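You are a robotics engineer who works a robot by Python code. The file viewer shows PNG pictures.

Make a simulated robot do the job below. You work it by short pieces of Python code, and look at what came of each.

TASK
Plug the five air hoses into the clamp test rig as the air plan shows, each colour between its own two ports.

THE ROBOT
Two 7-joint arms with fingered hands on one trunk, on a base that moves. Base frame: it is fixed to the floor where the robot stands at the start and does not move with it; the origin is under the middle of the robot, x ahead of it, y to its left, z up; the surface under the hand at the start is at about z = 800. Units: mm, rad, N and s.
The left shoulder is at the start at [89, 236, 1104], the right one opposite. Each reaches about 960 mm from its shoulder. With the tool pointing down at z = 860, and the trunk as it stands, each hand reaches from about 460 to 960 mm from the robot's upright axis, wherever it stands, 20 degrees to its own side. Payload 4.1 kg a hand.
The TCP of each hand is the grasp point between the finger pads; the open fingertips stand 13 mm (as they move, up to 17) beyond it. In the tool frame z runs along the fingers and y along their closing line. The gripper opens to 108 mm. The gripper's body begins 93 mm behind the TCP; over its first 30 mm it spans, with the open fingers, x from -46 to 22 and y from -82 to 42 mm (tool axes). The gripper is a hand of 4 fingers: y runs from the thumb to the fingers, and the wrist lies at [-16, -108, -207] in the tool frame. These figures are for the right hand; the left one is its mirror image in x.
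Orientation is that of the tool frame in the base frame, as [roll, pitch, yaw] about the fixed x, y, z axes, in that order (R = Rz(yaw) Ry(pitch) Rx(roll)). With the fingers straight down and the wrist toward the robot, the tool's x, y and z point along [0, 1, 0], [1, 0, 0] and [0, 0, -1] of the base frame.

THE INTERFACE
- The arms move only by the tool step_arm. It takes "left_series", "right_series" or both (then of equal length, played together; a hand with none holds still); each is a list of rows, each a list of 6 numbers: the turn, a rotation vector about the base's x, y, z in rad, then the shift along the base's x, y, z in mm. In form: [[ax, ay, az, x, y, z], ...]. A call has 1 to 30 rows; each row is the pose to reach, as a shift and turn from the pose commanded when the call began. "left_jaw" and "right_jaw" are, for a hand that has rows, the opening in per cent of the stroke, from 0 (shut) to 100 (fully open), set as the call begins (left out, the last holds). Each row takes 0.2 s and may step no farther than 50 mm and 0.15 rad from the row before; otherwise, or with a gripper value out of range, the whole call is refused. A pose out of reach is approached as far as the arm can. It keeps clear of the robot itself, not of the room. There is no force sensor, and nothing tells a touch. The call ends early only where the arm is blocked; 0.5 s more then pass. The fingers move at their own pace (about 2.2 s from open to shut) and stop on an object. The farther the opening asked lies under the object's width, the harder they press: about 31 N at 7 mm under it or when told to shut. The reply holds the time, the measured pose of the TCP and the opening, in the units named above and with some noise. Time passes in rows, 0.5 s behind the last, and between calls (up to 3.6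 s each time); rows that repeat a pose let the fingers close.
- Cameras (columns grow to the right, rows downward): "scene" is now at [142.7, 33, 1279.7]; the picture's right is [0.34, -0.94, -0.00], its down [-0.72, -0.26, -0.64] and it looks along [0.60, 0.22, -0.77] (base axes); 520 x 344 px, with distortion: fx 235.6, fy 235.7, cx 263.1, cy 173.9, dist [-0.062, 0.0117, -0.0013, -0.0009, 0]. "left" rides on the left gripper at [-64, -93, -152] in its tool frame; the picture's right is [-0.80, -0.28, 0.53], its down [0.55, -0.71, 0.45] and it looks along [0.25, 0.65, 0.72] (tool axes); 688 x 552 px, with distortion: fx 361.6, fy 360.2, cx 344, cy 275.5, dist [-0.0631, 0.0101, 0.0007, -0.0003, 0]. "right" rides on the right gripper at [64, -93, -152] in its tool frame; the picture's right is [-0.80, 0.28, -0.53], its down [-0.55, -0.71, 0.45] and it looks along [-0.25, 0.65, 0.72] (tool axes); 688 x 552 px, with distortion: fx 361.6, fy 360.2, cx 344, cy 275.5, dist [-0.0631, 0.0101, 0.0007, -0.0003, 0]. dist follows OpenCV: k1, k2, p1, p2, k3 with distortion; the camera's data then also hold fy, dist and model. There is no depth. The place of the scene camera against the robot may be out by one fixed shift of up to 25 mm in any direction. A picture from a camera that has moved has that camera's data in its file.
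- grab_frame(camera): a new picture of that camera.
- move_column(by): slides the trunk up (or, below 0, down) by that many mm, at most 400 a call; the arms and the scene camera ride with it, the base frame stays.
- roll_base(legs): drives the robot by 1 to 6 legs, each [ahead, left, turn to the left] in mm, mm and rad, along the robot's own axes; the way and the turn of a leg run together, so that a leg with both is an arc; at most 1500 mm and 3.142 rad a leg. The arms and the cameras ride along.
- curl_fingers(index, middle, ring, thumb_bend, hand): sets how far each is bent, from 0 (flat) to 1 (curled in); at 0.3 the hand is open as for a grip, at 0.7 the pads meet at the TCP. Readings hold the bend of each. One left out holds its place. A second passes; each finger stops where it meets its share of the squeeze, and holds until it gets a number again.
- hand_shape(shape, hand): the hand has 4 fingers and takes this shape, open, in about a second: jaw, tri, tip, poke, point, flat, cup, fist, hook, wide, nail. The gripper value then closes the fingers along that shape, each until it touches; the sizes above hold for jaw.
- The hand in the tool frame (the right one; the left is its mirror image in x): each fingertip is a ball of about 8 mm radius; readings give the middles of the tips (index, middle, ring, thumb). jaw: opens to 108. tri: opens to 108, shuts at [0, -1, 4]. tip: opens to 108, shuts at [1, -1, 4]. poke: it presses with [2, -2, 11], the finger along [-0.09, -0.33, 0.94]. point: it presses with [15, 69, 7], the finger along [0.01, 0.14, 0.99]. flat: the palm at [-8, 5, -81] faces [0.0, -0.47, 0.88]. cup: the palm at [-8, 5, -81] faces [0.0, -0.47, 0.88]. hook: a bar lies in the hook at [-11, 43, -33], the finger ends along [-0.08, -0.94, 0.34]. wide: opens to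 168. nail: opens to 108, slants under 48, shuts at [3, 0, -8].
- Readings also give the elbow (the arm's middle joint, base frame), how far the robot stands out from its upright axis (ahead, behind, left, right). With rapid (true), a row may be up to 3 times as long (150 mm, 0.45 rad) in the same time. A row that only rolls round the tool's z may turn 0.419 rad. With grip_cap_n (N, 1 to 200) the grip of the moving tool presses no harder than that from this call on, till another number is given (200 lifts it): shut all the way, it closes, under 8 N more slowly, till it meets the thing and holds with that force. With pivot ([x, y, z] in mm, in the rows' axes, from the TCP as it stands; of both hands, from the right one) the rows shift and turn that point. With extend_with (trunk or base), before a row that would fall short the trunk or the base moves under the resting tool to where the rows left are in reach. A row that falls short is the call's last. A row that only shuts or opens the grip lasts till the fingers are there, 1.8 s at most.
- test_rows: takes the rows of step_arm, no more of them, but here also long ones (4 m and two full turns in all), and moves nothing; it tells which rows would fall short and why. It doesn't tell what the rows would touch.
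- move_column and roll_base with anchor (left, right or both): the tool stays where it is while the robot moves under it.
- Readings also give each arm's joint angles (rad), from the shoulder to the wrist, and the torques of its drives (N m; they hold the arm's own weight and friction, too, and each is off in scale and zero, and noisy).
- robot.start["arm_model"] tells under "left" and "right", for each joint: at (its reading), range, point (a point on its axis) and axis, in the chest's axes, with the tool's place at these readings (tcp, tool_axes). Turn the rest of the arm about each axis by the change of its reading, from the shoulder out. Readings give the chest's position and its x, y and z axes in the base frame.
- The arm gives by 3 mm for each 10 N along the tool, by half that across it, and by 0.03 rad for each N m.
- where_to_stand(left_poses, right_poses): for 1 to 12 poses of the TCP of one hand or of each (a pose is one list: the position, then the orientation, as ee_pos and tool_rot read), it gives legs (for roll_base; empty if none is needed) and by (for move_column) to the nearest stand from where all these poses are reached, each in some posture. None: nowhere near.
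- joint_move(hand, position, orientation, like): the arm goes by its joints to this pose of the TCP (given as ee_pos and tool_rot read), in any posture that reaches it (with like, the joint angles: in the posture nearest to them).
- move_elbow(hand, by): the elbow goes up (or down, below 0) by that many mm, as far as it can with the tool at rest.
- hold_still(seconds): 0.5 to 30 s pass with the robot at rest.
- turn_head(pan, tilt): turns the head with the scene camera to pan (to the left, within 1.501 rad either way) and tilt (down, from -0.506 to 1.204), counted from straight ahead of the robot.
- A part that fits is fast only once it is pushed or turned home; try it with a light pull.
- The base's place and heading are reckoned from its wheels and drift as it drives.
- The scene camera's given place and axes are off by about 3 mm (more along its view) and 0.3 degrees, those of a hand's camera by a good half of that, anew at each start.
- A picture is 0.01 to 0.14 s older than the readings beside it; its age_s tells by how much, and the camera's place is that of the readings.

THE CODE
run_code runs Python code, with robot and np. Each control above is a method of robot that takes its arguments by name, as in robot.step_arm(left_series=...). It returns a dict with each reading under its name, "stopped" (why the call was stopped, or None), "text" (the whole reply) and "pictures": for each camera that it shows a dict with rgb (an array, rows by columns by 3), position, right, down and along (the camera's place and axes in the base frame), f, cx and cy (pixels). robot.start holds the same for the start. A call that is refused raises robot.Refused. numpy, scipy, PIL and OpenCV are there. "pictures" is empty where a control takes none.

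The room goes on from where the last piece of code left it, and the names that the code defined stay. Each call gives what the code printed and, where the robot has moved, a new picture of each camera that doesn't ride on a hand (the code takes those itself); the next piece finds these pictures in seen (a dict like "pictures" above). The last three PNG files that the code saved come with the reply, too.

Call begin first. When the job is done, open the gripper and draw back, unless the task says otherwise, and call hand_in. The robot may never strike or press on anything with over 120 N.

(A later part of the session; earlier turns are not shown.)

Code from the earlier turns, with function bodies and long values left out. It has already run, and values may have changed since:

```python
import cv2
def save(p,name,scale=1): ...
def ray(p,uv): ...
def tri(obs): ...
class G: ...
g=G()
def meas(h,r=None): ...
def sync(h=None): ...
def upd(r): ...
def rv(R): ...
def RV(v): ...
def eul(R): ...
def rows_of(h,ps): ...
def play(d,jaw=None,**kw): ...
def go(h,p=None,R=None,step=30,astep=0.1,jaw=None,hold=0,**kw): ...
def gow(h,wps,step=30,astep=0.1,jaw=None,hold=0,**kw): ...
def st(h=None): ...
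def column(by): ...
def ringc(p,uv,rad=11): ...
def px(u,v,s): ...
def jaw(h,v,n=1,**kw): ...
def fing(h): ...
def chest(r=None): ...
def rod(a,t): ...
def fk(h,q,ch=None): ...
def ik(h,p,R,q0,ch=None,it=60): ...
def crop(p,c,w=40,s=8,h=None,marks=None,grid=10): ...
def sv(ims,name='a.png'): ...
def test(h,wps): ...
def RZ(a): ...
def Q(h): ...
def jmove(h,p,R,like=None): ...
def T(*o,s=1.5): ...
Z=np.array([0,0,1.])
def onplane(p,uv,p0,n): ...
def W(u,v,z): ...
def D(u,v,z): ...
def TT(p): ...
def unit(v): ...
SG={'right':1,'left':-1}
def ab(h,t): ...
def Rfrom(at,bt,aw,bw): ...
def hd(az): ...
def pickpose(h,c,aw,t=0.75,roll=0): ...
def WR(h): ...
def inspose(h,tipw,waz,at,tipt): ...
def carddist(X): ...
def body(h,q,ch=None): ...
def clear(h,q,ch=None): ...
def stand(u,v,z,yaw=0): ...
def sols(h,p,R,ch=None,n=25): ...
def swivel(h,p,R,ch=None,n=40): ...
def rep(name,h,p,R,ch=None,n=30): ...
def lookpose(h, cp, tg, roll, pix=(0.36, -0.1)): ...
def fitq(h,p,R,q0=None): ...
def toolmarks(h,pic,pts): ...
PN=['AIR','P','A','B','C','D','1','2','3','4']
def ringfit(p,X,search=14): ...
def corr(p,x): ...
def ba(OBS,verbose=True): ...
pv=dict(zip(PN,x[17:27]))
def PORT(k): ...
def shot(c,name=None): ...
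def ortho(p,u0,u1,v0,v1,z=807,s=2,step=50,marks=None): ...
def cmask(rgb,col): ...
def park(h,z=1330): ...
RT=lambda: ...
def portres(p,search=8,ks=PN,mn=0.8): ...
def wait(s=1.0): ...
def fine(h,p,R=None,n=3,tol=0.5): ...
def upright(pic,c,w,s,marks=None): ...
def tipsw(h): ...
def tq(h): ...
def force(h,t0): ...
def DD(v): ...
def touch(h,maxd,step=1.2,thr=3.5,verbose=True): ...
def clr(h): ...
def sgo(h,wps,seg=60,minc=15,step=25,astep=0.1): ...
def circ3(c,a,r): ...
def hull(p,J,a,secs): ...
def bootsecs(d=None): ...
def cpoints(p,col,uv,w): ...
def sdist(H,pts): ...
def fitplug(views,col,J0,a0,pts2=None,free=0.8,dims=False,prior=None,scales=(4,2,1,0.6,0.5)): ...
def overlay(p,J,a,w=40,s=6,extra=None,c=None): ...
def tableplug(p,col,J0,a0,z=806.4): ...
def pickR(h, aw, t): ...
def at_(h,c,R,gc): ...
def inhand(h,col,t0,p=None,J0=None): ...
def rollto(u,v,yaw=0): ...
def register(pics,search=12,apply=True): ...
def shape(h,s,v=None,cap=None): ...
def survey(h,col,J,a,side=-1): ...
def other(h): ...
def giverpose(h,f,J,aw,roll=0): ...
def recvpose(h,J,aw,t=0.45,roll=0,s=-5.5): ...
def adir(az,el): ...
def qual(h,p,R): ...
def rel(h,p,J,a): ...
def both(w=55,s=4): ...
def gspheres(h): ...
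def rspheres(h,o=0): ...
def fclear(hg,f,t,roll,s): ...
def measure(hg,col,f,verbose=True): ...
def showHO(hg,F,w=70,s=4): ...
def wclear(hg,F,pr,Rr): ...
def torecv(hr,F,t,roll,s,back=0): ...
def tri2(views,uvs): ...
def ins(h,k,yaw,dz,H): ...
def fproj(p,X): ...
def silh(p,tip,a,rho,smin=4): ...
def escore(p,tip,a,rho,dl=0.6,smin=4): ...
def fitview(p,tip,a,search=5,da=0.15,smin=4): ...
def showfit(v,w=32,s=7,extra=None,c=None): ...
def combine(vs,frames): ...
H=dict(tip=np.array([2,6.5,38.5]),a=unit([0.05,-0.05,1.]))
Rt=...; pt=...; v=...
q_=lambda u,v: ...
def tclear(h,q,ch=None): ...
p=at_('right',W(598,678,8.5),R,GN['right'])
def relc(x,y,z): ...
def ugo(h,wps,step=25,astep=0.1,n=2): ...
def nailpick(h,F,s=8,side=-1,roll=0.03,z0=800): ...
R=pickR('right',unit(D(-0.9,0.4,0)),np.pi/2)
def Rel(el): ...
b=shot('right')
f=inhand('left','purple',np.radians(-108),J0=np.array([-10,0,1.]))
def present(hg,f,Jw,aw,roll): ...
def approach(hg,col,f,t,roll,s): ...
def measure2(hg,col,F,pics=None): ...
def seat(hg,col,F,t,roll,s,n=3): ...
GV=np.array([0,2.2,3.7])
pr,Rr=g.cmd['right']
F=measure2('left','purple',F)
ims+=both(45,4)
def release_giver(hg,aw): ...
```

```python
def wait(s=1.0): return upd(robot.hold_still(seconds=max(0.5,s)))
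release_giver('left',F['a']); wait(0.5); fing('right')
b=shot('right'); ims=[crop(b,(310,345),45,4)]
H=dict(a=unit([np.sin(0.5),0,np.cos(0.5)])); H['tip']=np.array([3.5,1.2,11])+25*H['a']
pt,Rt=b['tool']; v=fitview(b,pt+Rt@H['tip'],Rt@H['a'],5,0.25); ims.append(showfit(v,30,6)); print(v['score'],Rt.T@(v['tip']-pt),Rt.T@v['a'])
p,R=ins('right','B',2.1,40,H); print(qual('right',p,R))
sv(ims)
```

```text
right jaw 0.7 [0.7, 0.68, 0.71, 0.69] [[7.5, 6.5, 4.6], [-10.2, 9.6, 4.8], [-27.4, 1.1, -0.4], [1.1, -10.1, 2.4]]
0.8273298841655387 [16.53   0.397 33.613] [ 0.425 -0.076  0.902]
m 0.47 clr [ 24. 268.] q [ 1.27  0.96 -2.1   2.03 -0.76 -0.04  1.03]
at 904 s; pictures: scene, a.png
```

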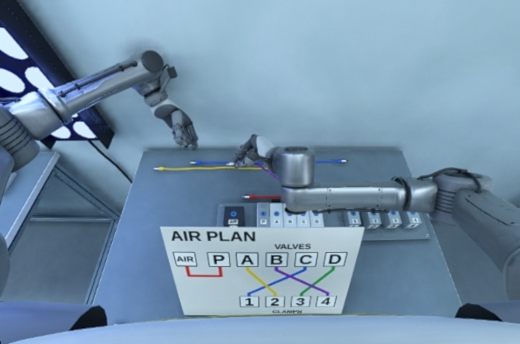

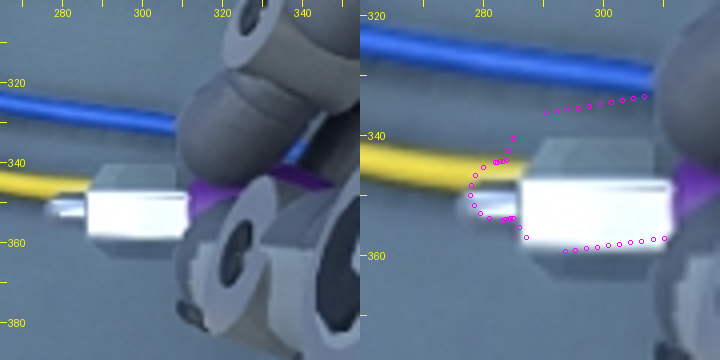

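```python
def escore(p,tip,a,rho,dl=0.6,smin=4):
    X,N,w=silh(p,tip,a,rho,smin); d=unit(tip-p['position']); Tn=np.cross(N,d)
    uv=fproj(p,np.vstack([X+N*dl,X-N*dl,X+Tn*dl,X-Tn*dl]))
    if '_f' not in p: p['_f']=cv2.GaussianBlur(p['rgb'].astype(np.float32),(0,0),0.5)
    c=cv2.remap(p['_f'],uv[:,0:1].astype(np.float32),uv[:,1:2].astype(np.float32),cv2.INTER_LINEAR)[:,0]; n=len(X)
    gn=np.linalg.norm(c[:n]-c[n:2*n],axis=1); gt=np.linalg.norm(c[2*n:3*n]-c[3*n:],axis=1)
    e=np.maximum(gn-1.5*gt-2,0)
    return (w*(0.7*np.tanh(e/10)+0.3*np.tanh(e/50))).sum()/w.sum()
v=fitview(b,pt+Rt@H['tip'],Rt@H['a'],5,0.25); ims=[showfit(v,30,6)]; print(v['score'],Rt.T@(v['tip']-pt),Rt.T@v['a'])
H=dict(tip=Rt.T@(v['tip']-pt),a=Rt.T@v['a'])
p,R=ins('right','B',2.25,45,H)
p1,R1=ins('right','B',1.0,100,H)
print(sgo('right',[(W(700,330,990),RV(0.35*rv(R@g.cmd['right'][1].T))@g.cmd['right'][1]),(p+D(30,20,35),RV(0.8*rv(R@g.cmd['right'][1].T))@g.cmd['right'][1]),(p,R)],step=12,astep=0.06)); fing('right'); st('right'); print(clr('right'))
c=PORT('B')+Z*15
p,R=lookpose('left',c+adir(1.3,0.42)*290,c,0.5,pix=(0.45,-0.1)); print(TT(p),qual('left',p,R))
print(sgo('left',[(p+D(0,80,40),R),(p,R)])); wait(1.2)
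a=shot('left'); b=shot('right'); pt,Rt=b['tool']
vb=fitview(b,pt+Rt@H['tip'],Rt@H['a'],4,0.2); va=fitview(a,vb['tip'],vb['a'],6,0.25)
sv(ims+[showfit(vb,30,6),showfit(va,30,6)]); sv([a['rgb'],b['rgb']],'b.png')
```

```text
0.7531120615893616 [16.866  0.32  33.738] [ 0.465 -0.021  0.885]
True
right jaw 0.7 [0.7, 0.68, 0.71, 0.69] [[7.6, 6.4, 5.3], [-10.2, 9.6, 4.8], [-27.4, 1.1, -0.4], [1.1, -10.1, 2.4]]
right [632.2 161.  941.2] [ 3.115  0.478 -2.583] w 0.7 q [ 1.211  0.972 -1.969  1.962 -0.799  0.206  0.984] elb [547.5, -245.7, 1315.9] err [ 1.53   2.396 -2.996] [-0.001  0.006  0.004]
[ 48. 245.]
[719.575 307.366 944.625] m 0.57 clr [ 97. 106.] q [ 0.53  0.6  -0.68  1.69  1.91 -1.01 -1.53]
True
at 933 s; pictures: scene, a.png, b.png
```

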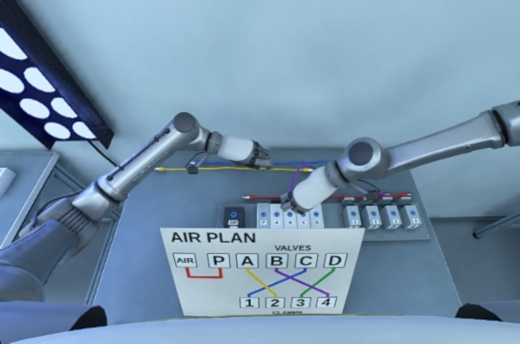

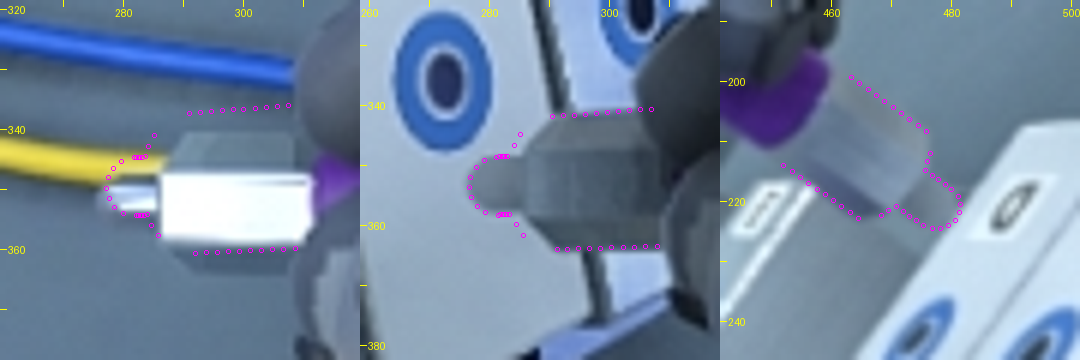

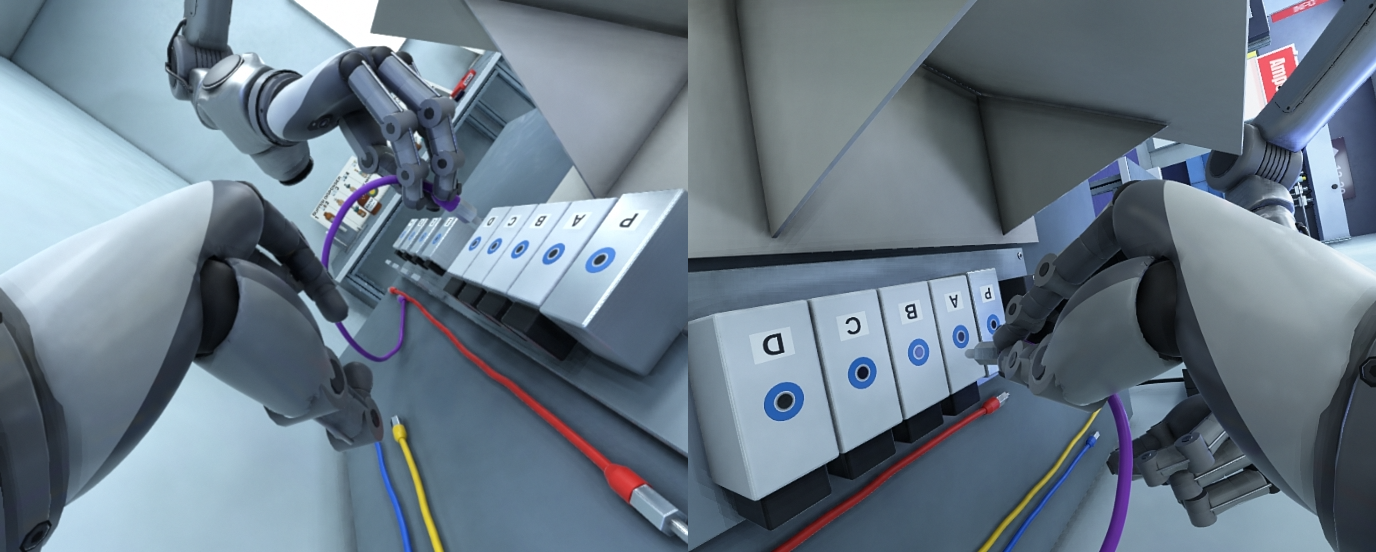

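```python
I3=(np.zeros(3),np.eye(3))
def hole(p,k):
    f=ringfit(p,PORT(k),7)
    return None if f is None else f[0]
def align(vs,k,holes=None):
    """tip relative to the hole, from views in which both are seen"""
    A=np.zeros((3,3));B=np.zeros(3); P0=PORT(k); hs=[]
    for i,v in enumerate(vs):
        p=v['p']; uv=hole(p,k); sh=np.zeros(3)
        if uv is not None:
            o,d=ray(p,uv); sh=(P0-o)-d*((P0-o)@d)
        else:
            o2=[(kk,hole(p,kk)) for kk in PN if abs(pv[kk]-pv[k])<100]; o2=[(kk,u_) for kk,u_ in o2 if u_ is not None]; print('hole hidden; using',[x[0] for x in o2])
            for kk,u_ in o2:
                o,d=ray(p,u_); sh+=((PORT(kk)-o)-d*((PORT(kk)-o)@d))/len(o2)
        hs.append(uv); M=np.eye(3)-np.outer(v['d'],v['d']); A+=M; B+=M@(v['tip']+sh); v['sh']=sh
    tip=np.linalg.solve(A,B); res=[float(np.round(np.linalg.norm(np.cross(v['d'],tip-v['tip']-v['sh'])),2)) for v in vs]
    sv_=np.linalg.svd(np.array([v['n'] for v in vs])); a=sv_[2][-1]; a=a*np.sign(-a[2])
    print('tip-hole',np.round(DD(tip-P0),2),'axis',np.round(DD(a),3),'res',res,'cond',np.round(sv_[1][1],2),'scores',[round(float(v['score']),2) for v in vs],'shifts',[np.round(np.linalg.norm(v['sh']),1) for v in vs])
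    return tip-P0,a,hs
align([vb,va],'B')
for az in (1.85,0.9):
  for roll in (0.5,1.0):
    p,R=lookpose('left',c+adir(az,0.42)*290,c,roll,pix=(0.45,-0.1)); print(az,roll,TT(p),qual('left',p,R))
```

```text
tip-hole [ 3.43  1.73 37.51] axis [ 0.245  0.969 -0.018] res [0.19, 0.19] cond 0.02 scores [0.81, 0.51] shifts [np.float64(1.4), np.float64(0.3)]
1.85 0.5 [662.571 354.978 944.624] m 0.32 clr [ 31. 222.] q [ 0.09  0.71 -0.69  2.19  1.06 -0.52 -0.8 ]
1.85 1.0 [647.668 333.803 981.009] m 0.22 clr [  7. 254.] q [ 0.08  0.71 -0.71  2.3   1.04 -0.55 -1.25]
0.9 0.5 [740.741 257.318 944.609] m 0.56 clr [63.  7.] q [ 0.79  0.37 -0.71  1.22  2.03 -1.45 -1.8 ]
0.9 1.0 [714.853 257.117 980.996] m 0.50 clr [64. 33.] q [ 0.71  0.41 -0.64  1.43  2.04 -1.51 -2.17]
at 933 s; pictures: none, as the robot has not moved
```

```python
p,R=lookpose('left',c+adir(1.85,0.42)*290,c,0.3,pix=(0.45,-0.1)); print(qual('left',p,R))
print(sgo('left',[(p,R)],step=15)); wait(1.2); print(clr('left'))
a2=shot('left'); tip0=PORT('B')+D(3.4,1.7,37.5)
va2=fitview(a2,tip0,-Z,4,0.25); va=fitview(a,tip0,-Z,3,0.25); b=shot('right'); vb=fitview(b,tip0,-Z,3,0.25)
e,ax,hs=align([vb,va,va2],'B')
sv([showfit(v,30,6) for v in (vb,va,va2)])
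pt,Rt=b['tool']; print(Rt.T@(PORT('B')+e-vb['sh']-pt),Rt.T@ax)
```

```text
m 0.36 clr [ 38. 213.] q [ 0.08  0.7  -0.68  2.15  1.07 -0.53 -0.64]
True
[ 35. 214.]
tip-hole [ 1.23 -0.39 37.54] axis [-0.069 -0.23  -0.971] res [2.59, 1.81, 3.76] cond 0.46 scores [0.76, 0.52, 0.61] shifts [np.float64(1.4), np.float64(0.3), np.float64(1.3)]
[18.166 -0.424 35.965] [ 0.619 -0.156  0.77 ]
at 937 s; pictures: scene, a.png
```

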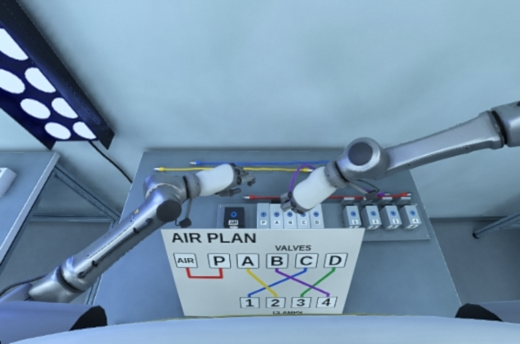

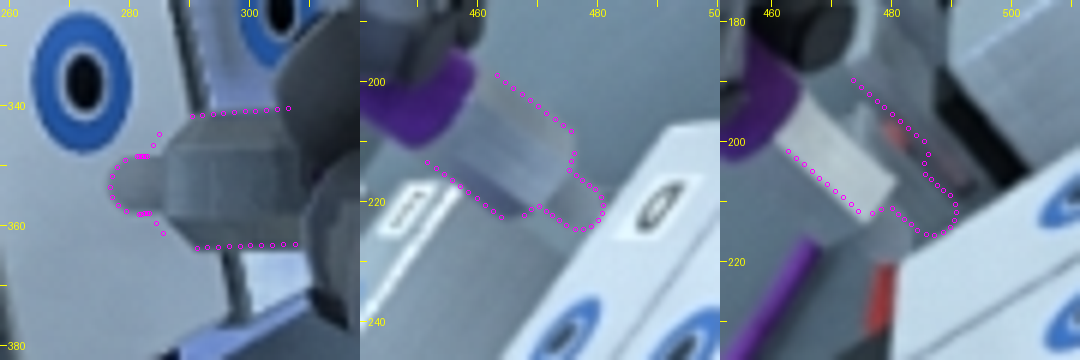

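```python
go('right',g.cmd['right'][0]+D(-3.4,-1.7,-27),step=6); wait(1.2); fing('right'); print(clr('right'))
a2=shot('left'); b=shot('right'); tip0=PORT('B')+D(0,0,10.5)
va2=fitview(a2,tip0,-Z,4,0.25); vb=fitview(b,tip0,-Z,4,0.25)
e,ax,hs=align([vb,va2],'B')
sv([showfit(v,32,8,extra=[h_] if h_ is not None else None) for v,h_ in zip((vb,va2),hs)])
pt,Rt=b['tool']; print(Rt.T@(PORT('B')+e-vb['sh']-pt),Rt.T@ax)
```

```text
right jaw 0.0 [0.71, 0.66, 0.72, 0.7] [[9.1, 1.7, 4.4], [-9.1, 10.8, 5.8], [-28.7, -0.6, 0.2], [1.3, -8.4, 3.6]]
[ 55. 247.]
tip-hole [-1.59 -0.69 11.44] axis [-0.041 -0.153 -0.987] res [0.13, 0.13] cond 0.39 scores [0.77, 0.86] shifts [np.float64(3.3), np.float64(1.3)]
[15.623 -0.413 37.311] [ 0.564 -0.114  0.818]
at 940 s; pictures: scene, a.png
```

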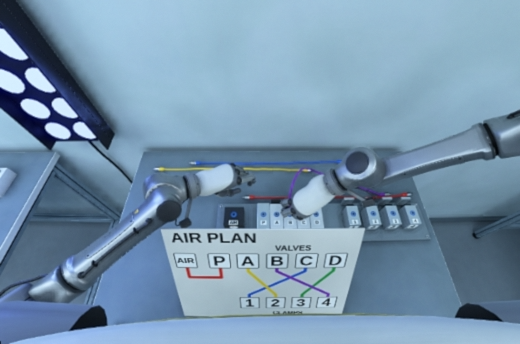

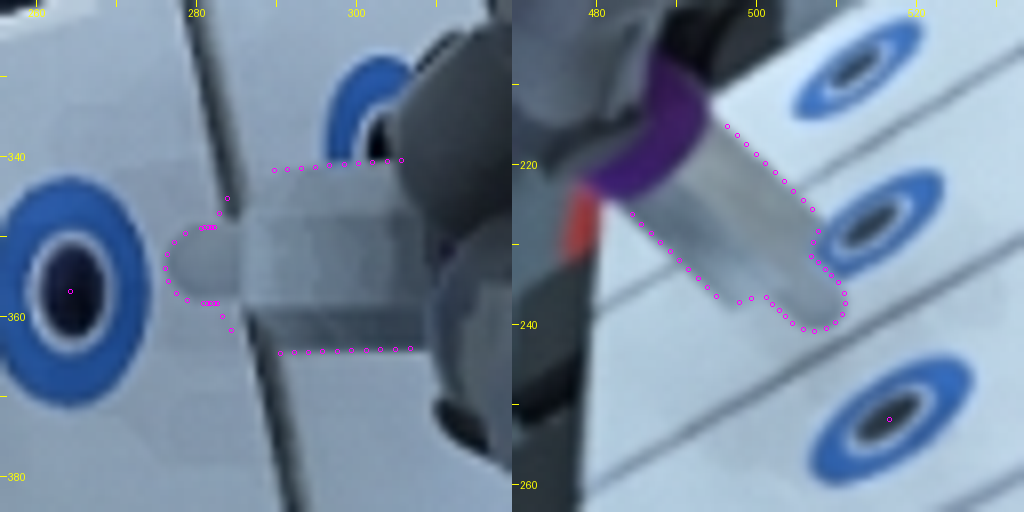

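```python
def curl(h,**k): upd(robot.curl_fingers(hand=h,**k)); fing(h)
curl('right',index=0.695)
wait(1); fing('right')
def look(h,k,e,ax,show=True,search=3,w=32,s=8):
    a=shot(other(h)); b=shot(h); tip0=PORT(k)+e
    vs=[]
    for p in (b,a):
        uv=hole(p,k); t0=tip0
        if uv is not None:
            o,d=ray(p,uv); t0=tip0-((PORT(k)-o)-d*((PORT(k)-o)@d))
        vs.append(fitview(p,t0,ax,search,0.12))
    e,ax,hs=align(vs,k); g.vs=vs
    g.ims=[showfit(v,w,s,extra=[h_] if h_ is not None else None) for v,h_ in zip(vs,hs)]
    if show: sv(g.ims)
    return e,ax
e,ax=look('right','B',e,ax)
```

```text
right fingers 1.2 [0.66, 0.66, 0.72, 0.72] [[8.6, 10.3, 5.5], [-10.0, 10.8, 6.0], [-28.7, -0.6, 0.2], [2.4, -2.6, 1.4]]
right fingers 1.2 [0.66, 0.66, 0.72, 0.72] [[8.6, 10.3, 5.5], [-10.0, 10.8, 6.0], [-28.7, -0.6, 0.2], [2.4, -2.6, 1.4]]
tip-hole [-3.8  -2.02 11.74] axis [ 0.064 -0.079 -0.995] res [2.6, 2.6] cond 0.28 scores [0.3, 0.52] shifts [np.float64(3.3), np.float64(1.3)]
at 942 s; pictures: scene, a.png
```

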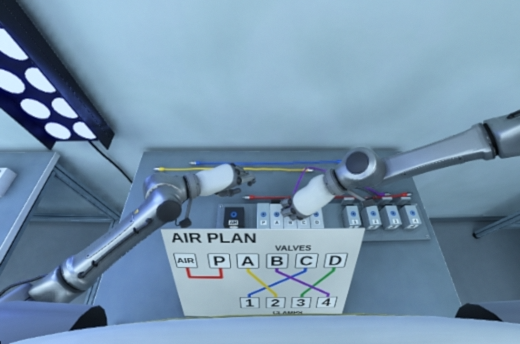

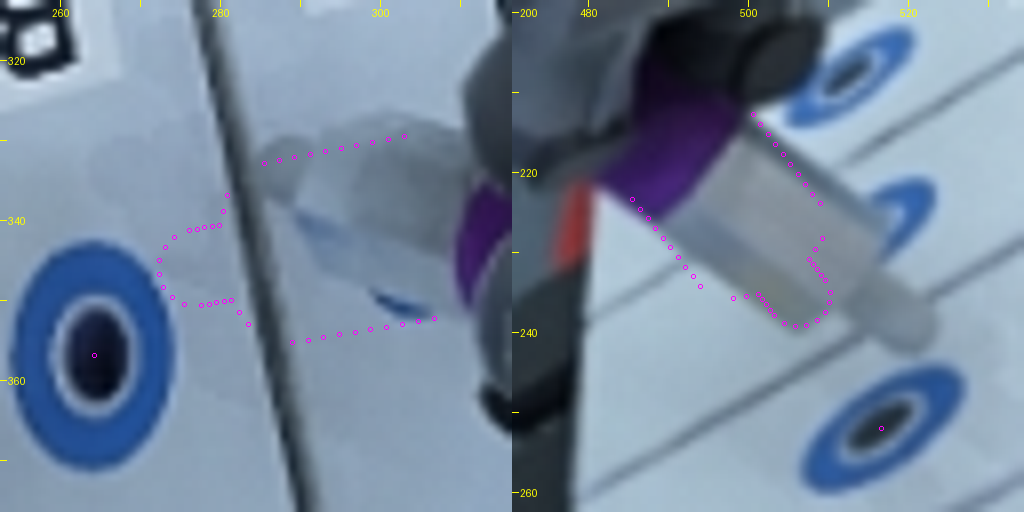

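```python
b,a=g.vs[0]['p'],g.vs[1]['p']
tp,r1=tri([(b,(284.3,333)),(a,(522,240.5))]); Jp,r2=tri([(b,(313,341.5)),(a,(493.5,219))]); ax=unit(tp-Jp); print(DD(tp-PORT('B')),r1,r2,DD(ax),np.linalg.norm(tp-Jp))
vs=[fitview(p,tp,ax,2,0.12) for p in (b,a)]; e,ax,hs=align(vs,'B'); sv([showfit(v,32,8) for v in vs])
pt,Rt=b['tool']; tt=Rt.T@(PORT('B')+e-vs[0]['sh']-pt); print(tt,Rt.T@ax,tt-25*Rt.T@ax)
```

```text
[-11.651  11.99   12.9  ] [array([0.8, 1.5]), array([ 1.5, -0.5])] [array([1.4, 2.2]), array([ 2.2, -0.6])] [-0.252  0.162 -0.954] 24.347636362242422
tip-hole [-10.99  10.77  10.48] axis [-0.287  0.022 -0.958] res [0.08, 0.08] cond 0.53 scores [0.62, 0.7] shifts [np.float64(3.3), np.float64(1.3)]
[16.203 14.409 38.46 ] [0.623 0.178 0.762] [ 0.621  9.966 19.422]
at 942 s; pictures: a.png
```

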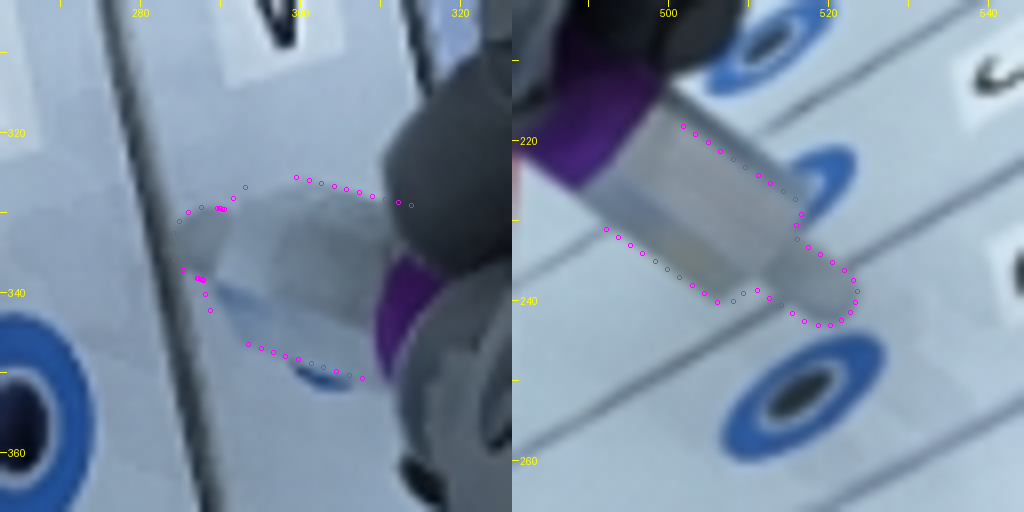

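```python
def adjust(h,k,e,ax,dz,gain=1.0,yaw=0):
    """turn about the tip so that the plug stands upright, and put the tip dz over the hole"""
    p,R=g.cmd[h]; tip=PORT(k)+e+(p-meas(h)[0])
    w=np.cross(ax,-Z); dR=RZ(yaw)@RV(w*gain); p2=tip+(Z*dz-e)+dR@(p-tip); R2=dR@R
    q,ok=ik(h,p2,R2,Q(h)); c=clear(h,q)
    if c[0]<8: print('too near',c); return e,ax
    go(h,p2,R2,step=4,astep=0.04); wait(0.9); return Z*dz,dR@ax
e,ax=adjust('right','B',e,ax,9,0.85,0.15); print(clr('right')); fing('right')
e,ax=look('right','B',e,ax,search=5)
```

```text
[ 51. 269.]
right fingers 1.2 [0.66, 0.66, 0.72, 0.73] [[8.6, 10.3, 5.5], [-10.0, 10.8, 6.0], [-28.7, -0.6, 0.2], [2.4, -2.6, 1.4]]
tip-hole [ 0.74 -1.08  9.77] axis [-0.066  0.065 -0.996] res [0.09, 0.09] cond 0.41 scores [0.66, 0.59] shifts [np.float64(1.0), np.float64(1.3)]
at 945 s; pictures: scene, a.png
```

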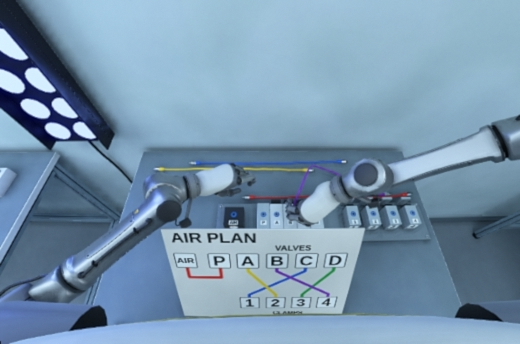

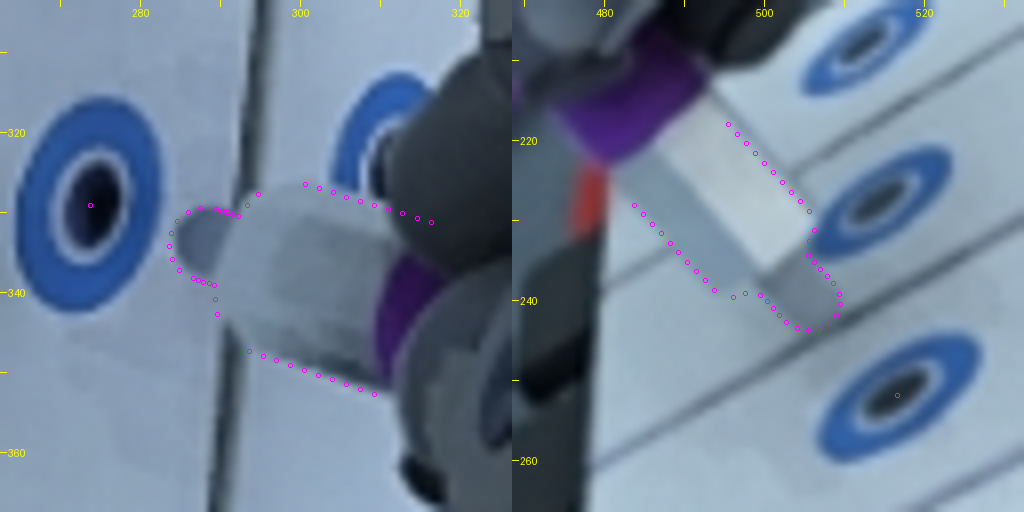

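```python
e,ax=adjust('right','B',e,ax,3,0.7); fing('right')
e,ax=look('right','B',e,ax,search=2)
```

```text
right fingers 1.2 [0.66, 0.66, 0.72, 0.73] [[8.6, 10.3, 5.5], [-10.0, 10.8, 6.0], [-28.7, -0.6, 0.2], [2.9, -3.6, 0.5]]
tip-hole [-0.63  0.37  2.48] axis [-0.033  0.094 -0.995] res [0.35, 0.35] cond 0.41 scores [0.3, 0.59] shifts [np.float64(2.9), np.float64(1.3)]
at 947 s; pictures: scene, a.png
```

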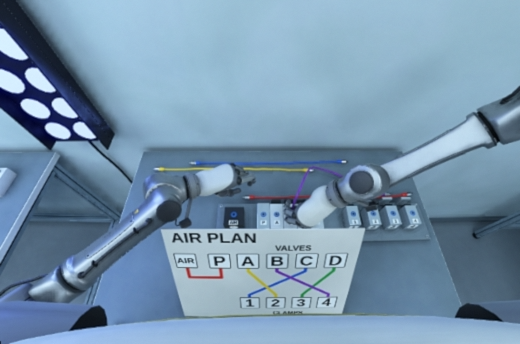

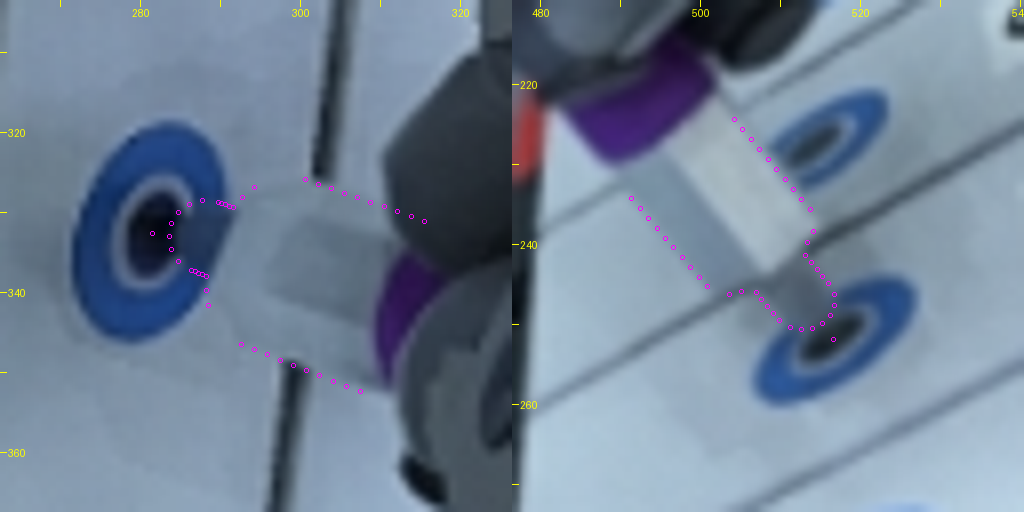

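```python
def side(h,k,w=26,s=5): return upright(shot(other(h)),PORT(k)+Z*16,w,s)
def push(h,k,n,step=2,t0=None,fmax=20,lat=None):
    ims=[]
    if t0 is not None: g.t0=t0
    for i in range(n):
        go(h,g.cmd[h][0]-Z*step+(lat if (lat is not None and i==0) else 0),hold=1); wait(0.5)
        if getattr(g,'t0',None) is None: g.t0=tq(h)
        F_=force(h,g.t0); print('cmd %.1f meas %.1f'%(g.cmd[h][0][2],meas(h)[0][2]),'F',np.round(DD(F_),1),[g.last[h+'_fingertips'][j] for j in (0,1,3)]); ims.append(side(h,k))
        if F_[2]>fmax: break
    return ims
g.t0=None
ims=push('right','B',6,2,lat=D(0.5,-0.3,0)); sv(ims)
```

```text
cmd 908.4 meas 906.4 F [ 0.  0. -0.] [[8.6, 10.3, 5.5], [-10.0, 10.8, 6.0], [2.9, -3.6, 0.5]]
cmd 906.4 meas 904.5 F [-0.5 -0.7  3.7] [[8.6, 10.3, 5.5], [-10.0, 10.8, 6.0], [2.9, -3.6, 0.5]]
cmd 904.4 meas 902.0 F [-0.6 -0.4  6.2] [[8.6, 10.3, 5.5], [-10.0, 10.8, 6.0], [2.9, -3.6, 0.5]]
cmd 902.4 meas 902.6 F [-0.  -0.4  6.2] [[8.6, 10.3, 5.5], [-10.0, 10.8, 6.0], [2.9, -3.6, 0.5]]
cmd 900.4 meas 901.0 F [-0.9 -0.5  9.9] [[10.2, 8.9, 4.1], [-10.0, 10.8, 6.0], [1.4, -3.3, 1.7]]
cmd 898.4 meas 898.5 F [-1.5 -0.8 11.8] [[10.2, 8.9, 4.1], [-10.0, 10.8, 6.0], [1.4, -3.3, 1.7]]
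at 953 s; pictures: scene, a.png
```

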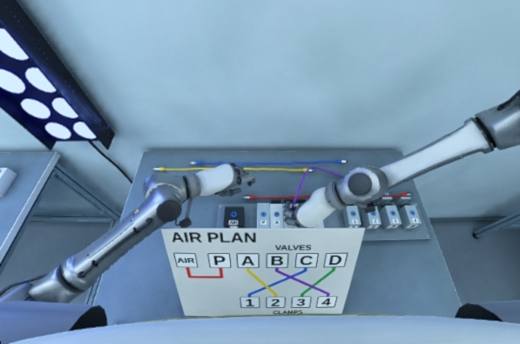

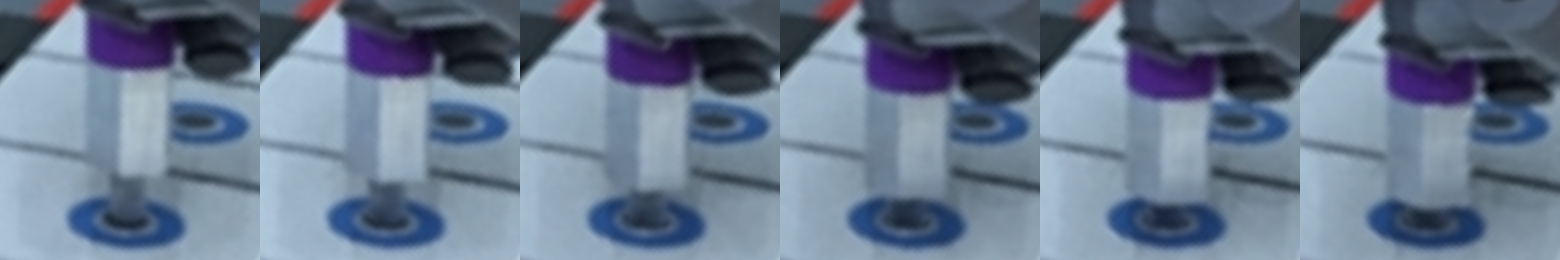

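```python
ims=push('right','B',6,1.5,fmax=22); sv(ims)
```

```text
cmd 896.9 meas 899.1 F [-1.4 -1.8 14.7] [[9.6, 8.1, 4.1], [-10.0, 10.8, 6.0], [1.4, -3.3, 1.7]]
cmd 895.4 meas 897.0 F [-1.6 -1.3 12.2] [[10.2, 9.7, 3.7], [-10.0, 10.8, 6.0], [1.4, -3.3, 1.7]]
cmd 893.9 meas 895.9 F [-1.1 -1.2 12.3] [[10.2, 9.7, 3.7], [-10.0, 10.8, 6.0], [1.4, -3.3, 1.7]]
cmd 892.4 meas 895.6 F [-1.3  0.3 14.4] [[10.2, 7.4, 4.4], [-10.0, 10.8, 6.0], [1.4, -3.3, 1.7]]
cmd 890.9 meas 895.4 F [-1.   1.2 16.8] [[10.2, 7.4, 4.4], [-10.0, 10.8, 6.0], [1.4, -3.3, 1.7]]
cmd 889.4 meas 893.2 F [-0.3 -1.6 21.9] [[8.2, 9.8, 3.7], [-11.4, 11.4, 5.6], [2.0, -4.5, 1.2]]
at 960 s; pictures: scene, a.png
```

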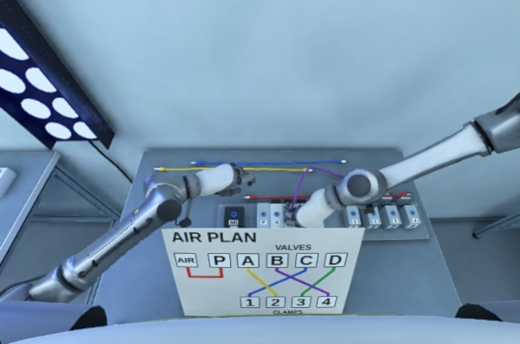

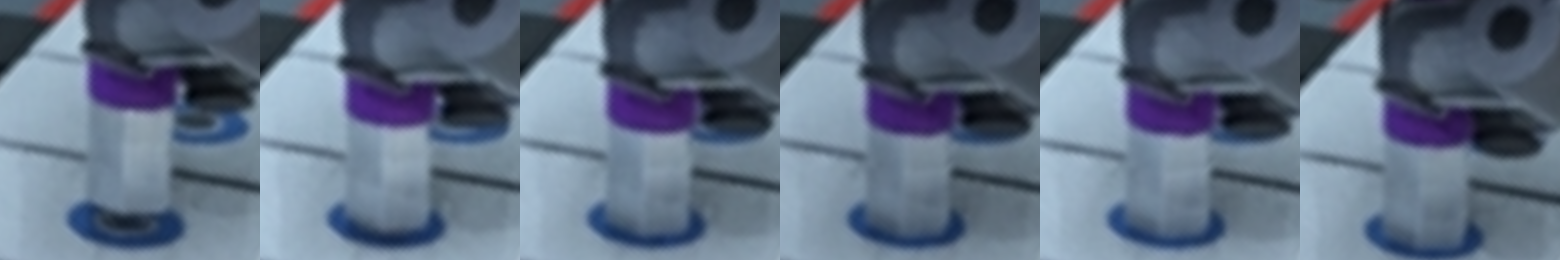

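```python
ims=push('right','B',6,-2.2,fmax=99); sv(ims)
```

```text
cmd 891.6 meas 893.4 F [-0.9 -1.5 17.1] [[8.8, 8.8, 4.9], [-11.4, 11.4, 5.6], [2.0, -4.5, 1.2]]
cmd 893.8 meas 893.8 F [-0.2 -1.2 10.7] [[8.8, 8.8, 4.9], [-11.4, 11.4, 5.6], [2.0, -4.5, 1.2]]
cmd 896.0 meas 895.9 F [-0.5  0.4  6.2] [[8.8, 10.3, 5.3], [-10.4, 11.9, 6.0], [1.9, -3.4, 1.0]]
cmd 898.2 meas 896.0 F [-1.   0.7  1.8] [[8.8, 10.3, 5.3], [-10.7, 13.1, 6.4], [1.8, -1.8, 1.5]]
cmd 900.4 meas 897.7 F [-1.1 -0.3 -0.1] [[8.8, 10.3, 5.3], [-10.3, 13.8, 7.1], [2.5, -1.1, 0.8]]
cmd 902.6 meas 899.8 F [-0.7  0.5  1.3] [[8.8, 10.3, 5.3], [-11.2, 12.3, 7.4], [3.7, -0.2, 0.0]]
at 967 s; pictures: scene, a.png
```

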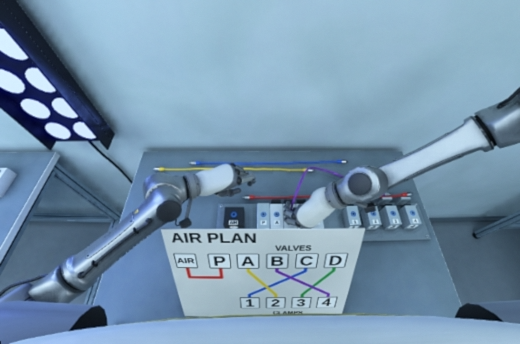

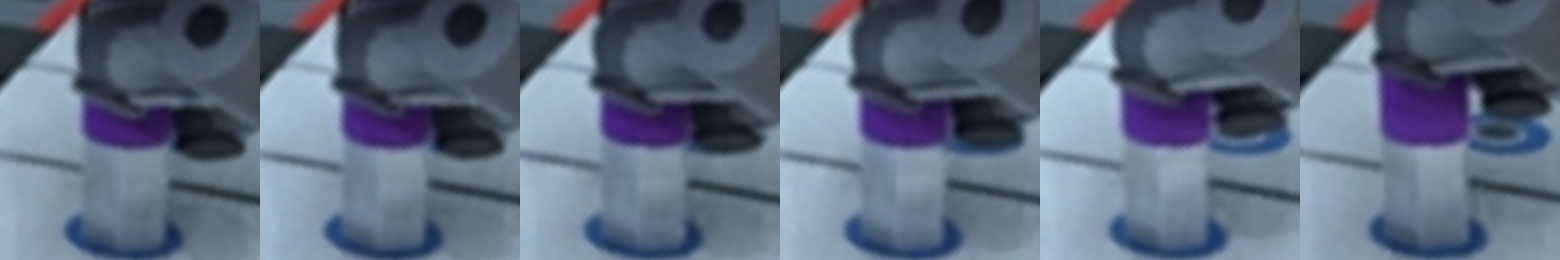

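```python
def regrip(h,k,hgt=19,cap=15):
    jaw(h,22,4); wait(0.5)
    p=shot(h); pt,Rt=p['tool']; o=portres(p,7,[kk for kk in PN if kk!=k and abs(pv[kk]-pv[k])<130]); sh=np.zeros(3)
    for kk,uv in o.items():
        oo,d=ray(p,uv); sh+=((PORT(kk)-oo)-d*((PORT(kk)-oo)@d))/len(o)
    d=PORT(k)+Z*hgt-sh-(pt+Rt@GV); print('move',DD(d),list(o))
    go(h,g.cmd[h][0]+d*[1,1,0]); go(h,g.cmd[h][0]+d*[0,0,1],step=4); wait(0.5)
    jaw(h,0,6,grip_cap_n=cap); wait(1); fing(h)
regrip('right','B'); g.t0=tq('right')
ims=[side('right','B')]+push('right','B',4,-1.5,fmax=99); sv(ims)
```

```text
move [  2.35    8.061 -14.746] ['C', 'D']
right jaw 4.8 [0.66, 0.7, 0.71, 0.68] [[8.8, 12.2, 4.6], [-10.3, 6.7, 4.4], [-28.3, 3.2, 0.7], [1.3, -11.1, 2.6]]
cmd 889.3 meas 885.2 F [ 0.5  0.2 -3.8] [[10.4, 12.1, 3.5], [-10.3, 6.7, 4.4], [0.8, -10.5, 2.7]]
cmd 890.8 meas 886.2 F [-1.  -2.  -6.1] [[9.7, 12.8, 4.9], [-10.3, 6.7, 4.4], [0.7, -10.2, 1.9]]
cmd 892.3 meas 886.7 F [-1.3 -1.2 -8.8] [[9.7, 12.8, 4.9], [-10.3, 6.7, 4.4], [0.6, -8.9, 2.3]]
cmd 893.8 meas 889.4 F [-1.3  0.  -8.8] [[10.3, 12.1, 4.3], [-10.3, 6.7, 4.4], [1.7, -9.7, 1.6]]
at 980 s; pictures: scene, a.png
```

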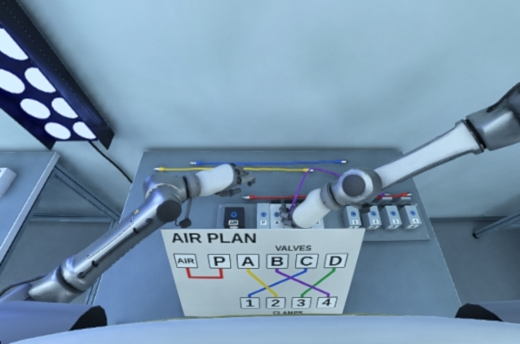

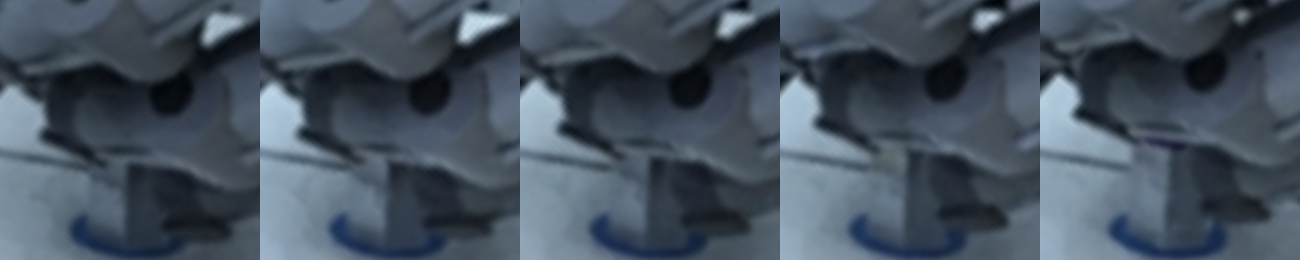

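```python
go('right',g.cmd['right'][0]-Z*4); jaw('right',36,4); wait(0.5)
p0,R0_=g.cmd['right']
print(sgo('right',[(p0+Z*45,None),(p0+D(-5,-50,110),None),(p0+D(20,-150,190),None)],step=10)); print(clr('right'))
wait(1); a=shot('left'); save(a,'a.png'); st()
```

```text
True
[ 86. 258.]
left [702.2 283.5 929.2] [ 2.553 -0.13   0.271] w 26.3 q [ 0.063  0.67  -0.639  2.155  1.082 -0.565 -0.674] elb [395.0, 718.8, 1049.1] err [ 0.475 -1.453  0.914] [-0.001 -0.002 -0.   ]
right [ 633.     6.8 1077.6] [-2.88   0.643 -2.274] w 39.9 q [ 1.326  1.541 -1.888  2.169 -0.796  0.511  0.602] elb [389.9, -334.0, 1431.0] err [ 1.157  0.404 -2.25 ] [0.001 0.003 0.002]
at 993 s; pictures: scene, a.png
```

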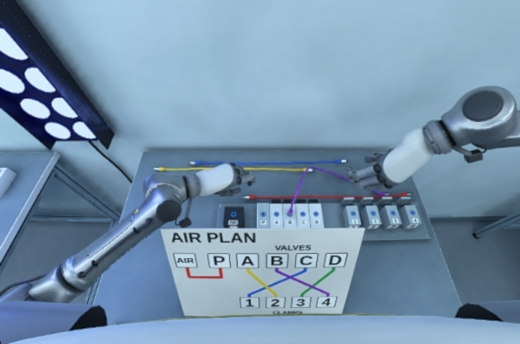

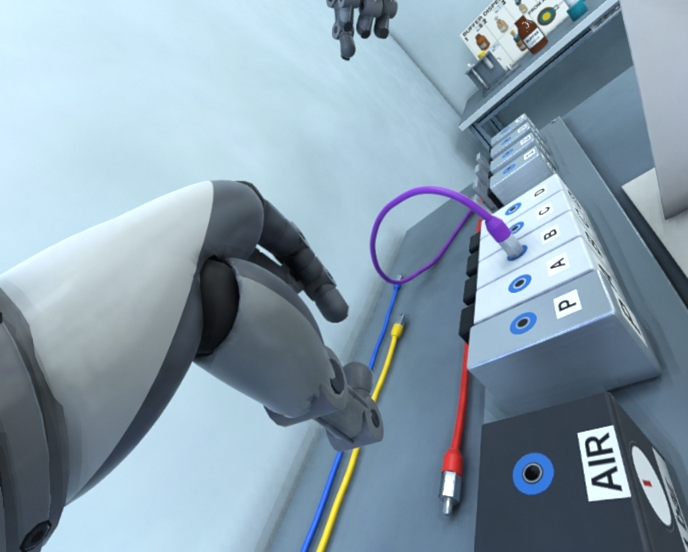

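```python
p0,R0_=g.cmd['left']
print(sgo('left',[(p0+D(30,120,90),None),(W(740,640,1080),RV(g.V*0.3)@RT())],step=20))
print(sgo('right',[(W(700,20,1130),RZ(0.5)@RV(g.V*0.3)@RT())],step=20)); wait(1)
a=shot('left'); b=shot('right'); register([a,b]); st()
sv([ortho(a,560,930,330,790,s=1.2),ortho(b,560,930,-270,420,s=1.2)])
H0=dict(a=unit([0.55,0,0.83]),tip=np.array([16,3,38.]))
for yaw in (2.3,2.6,2.9,3.1): print(yaw,qual('right',*ins('right','A',yaw,0,H0)))
for J in (W(725,560,965),W(715,500,1000)):
    aw=adir(np.pi/2,-0.3); print(qual('left',*giverpose('left',f,J,aw,1.0)),'|',qual('right',*recvpose('right',J,aw,0.45,0)))
```

```text
True
off right [ 691.5  -48.4 1120.2] 12.0 0.243
clock: 1007.9
left_ee_pos: [812.5, 551.6, 1079.9]
left_tool_rot: [-2.843, 0.002, 1.457]
left_grip_width: 26.3
left_shape: nail
left_bend: [0.69, 0.93, 0.95, 0.28]
left_fingertips: [[-1.1, 20.1, -8.2], [10.3, -4.1, -50.4], [26.8, -8.5, -60.1], [-0.1, -22.8, -9.1]]
left_joint angles: [0.485, 1.051, -0.414, 2.173, 0.981, -1.662, 0.862]
left_joint torques: [14.57, 13.24, 8.95, 4.24, -1.22, 0.33, -0.03
False
['AIR', 'P', 'A', 'C', 'D', '1', '2', '3']
shift [0.431 0.074 0.887] turn 0.0011115742074187759 rms px 0.15947541573998758
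left [ 812.1  551.3 1080.2] [-2.843  0.002  1.457] w 26.3 q [ 0.485  1.051 -0.414  2.173  0.981 -1.662  0.862] elb [527.4, 794.1, 1204.6] err [ 1.087 -0.127  0.2  ] [-0.002 -0.001  0.003]
right [ 691.3  -48.7 1120.3] [-2.941  0.065  2.271] w 39.9 q [ 2.143  1.276 -2.573  2.032 -1.241  0.319  3.023] elb [458.1, -250.0, 1574.9] err [-0.2 -0.3  0.1] [-0.    -0.003  0.001]
2.3 no
2.6 m 0.08 clr [ 83. 211.] q [ 0.91  0.85 -1.57  1.73 -1.06  0.64  0.82]
2.9 m 0.12 clr [ 94. 168.] q [ 0.98  0.78 -1.6   1.6  -0.96  0.89  0.56]
3.1 m 0.13 clr [102. 144.] q [ 1.04  0.72 -1.64  1.51 -0.93  1.05  0.41]
m 0.22 clr [171.  27.] q [ 0.6   0.76 -0.49  1.47  1.51 -1.79  0.73] | no
m 0.19 clr [161.  37.] q [ 0.61  0.72 -0.48  1.63  1.53 -1.81  0.92] | no
at 1009 s; pictures: scene, a.png
```

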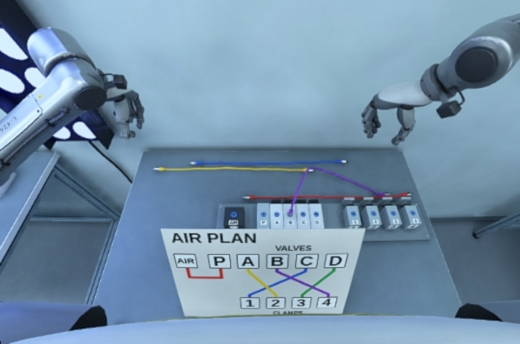

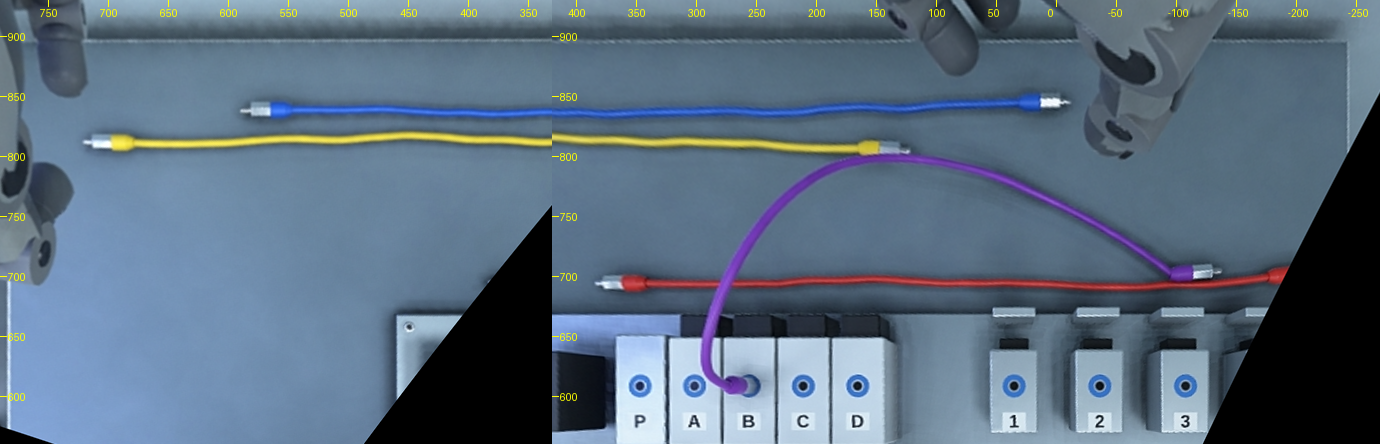

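```python
QH=np.array([1.4,1.2,-1.5,2.1,1.1,-1.2,1.5])
def home(h,v=None):
    c=TT(chest()[0]); p=W(c[0]+490,c[1]-SG[h]*330 if v is None else v,max(c[2]-130,1200))
    sgo(h,[(g.cmd[h][0]*[1,1,0]+Z*max(g.cmd[h][0][2],1150),None),(p,None)])
    q,ok=ik(h,p,RT(),QH); jmove(h,p,RT(),q); st(h)
home('right')
for J in (W(725,560,965),W(715,500,1000)):
    aw=adir(np.pi/2,-0.3); print(qual('left',*giverpose('left',f,J,aw,1.0)),'|',qual('right',*recvpose('right',J,aw,0.45,0)))
```

```text
right [ 677.1 -110.5 1224. ] [-3.137  0.004  1.456] w 39.8 q [-0.281  2.382  0.037  2.491  0.901 -0.546  1.648] elb [305.4, -245.4, 1619.9] err [-0.099 -0.489 -0.7  ] [-0.003  0.005  0.001]
m 0.22 clr [171.  27.] q [ 0.61  0.75 -0.49  1.46  1.51 -1.79  0.72] | no
m 0.19 clr [161.  37.] q [ 0.62  0.72 -0.48  1.63  1.52 -1.81  0.92] | no
at 1017 s; pictures: scene
```

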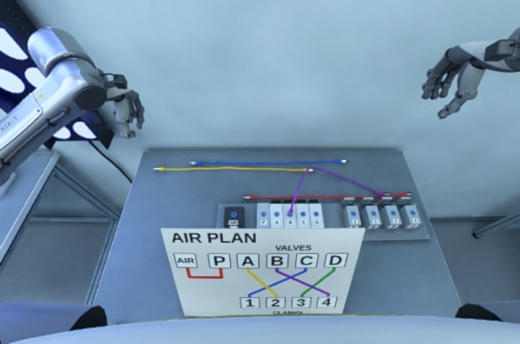

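```python
QH=np.array([1.35,1.0,-1.45,1.9,0.95,-1.15,1.55])
for h in ('left','right'):
    p,R,pts,_=fk(h,QH); print(TT(p),eul(R),TT(pts[3]))
def home(h):
    p,R,pts,_=fk(h,QH)
    sgo(h,[(g.cmd[h][0]*[1,1,0]+Z*max(g.cmd[h][0][2],1130),None),(p,None)]); jmove(h,p,R,QH); st(h)
home('right')
for J in (W(725,560,965),W(715,500,1000),W(715,450,1000)):
    aw=adir(np.pi/2,-0.3); print(qual('left',*giverpose('left',f,J,aw,1.0)),'|',qual('right',*recvpose('right',J,aw,0.45,0)))
```

```text
[ 886.28   467.346 1115.874] [-3.053  0.102  1.607] [ 586.442  761.541 1376.348]
[ 885.235  121.968 1115.741] [-3.052 -0.103  1.297] [ 583.79  -170.806 1375.836]
off right [ 803.3  -34.3 1161.7] 47.3 0.002
clock: 1022.3
left_ee_pos: [811.2, 551.6, 1081.0]
left_tool_rot: [-2.843, 0.002, 1.457]
left_grip_width: 26.3
left_shape: nail
left_bend: [0.69, 0.93, 0.95, 0.28]
left_fingertips: [[-1.1, 20.1, -8.2], [10.3, -4.1, -50.4], [26.8, -8.5, -60.1], [-0.1, -22.8, -9.1]]
left_joint angles: [0.487, 1.051, -0.412, 2.173, 0.983, -1.663, 0.864]
left_joint torques: [14.74, 13.56, 8.74, 3.89, -1.26, 0.29, -0.03
STOPPED: stopped (right hand): the arm was blocked; the commanded pose is now the measured one
jmove off 24.63453419981552 clock: 1027.5
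left_ee_pos: [807.2, 552.1, 1082.9]
left_tool_rot: [-2.846, 0.0, 1.458]
left_grip_width: 26.3
left_shape: nail
left_bend: [0.69, 0.93, 0.95, 0.28]
left_fingertips: [[-1.1, 20.1, -8.2], [10.3, -4.1, -50.4], [26.8, -8.5, -60.1], [-0.1, -22.8, -9.1]]
left_joint angles: [0.49, 1.044, -0.41
right [ 872.7   16.7 1106.4] [-3.101 -0.138  1.173] w 34.0 q [ 1.253  1.025 -1.395  2.004  0.803 -1.251  1.742] elb [548.9, -249.8, 1348.5] err [0. 0. 0.] [0. 0. 0.]
m 0.22 clr [170.  27.] q [ 0.62  0.74 -0.5   1.42  1.5  -1.79  0.71] | m 0.48 clr [ 28. 131.] q [ 0.85  0.18 -1.45  1.58 -0.07 -0.87  2.27]
m 0.19 clr [160.  37.] q [ 0.63  0.7  -0.49  1.59  1.52 -1.82  0.9 ] | m 0.44 clr [ 55. 141.] q [ 0.84  0.35 -1.42  1.83 -0.03 -0.95  2.24]
m 0.20 clr [136.  37.] q [ 0.65  0.63 -0.52  1.62  1.48 -1.8   0.98] | m 0.42 clr [ 54. 141.] q [ 0.79  0.47 -1.39  1.92 -0.03 -0.92  2.2 ]
at 1028 s; pictures: scene
```

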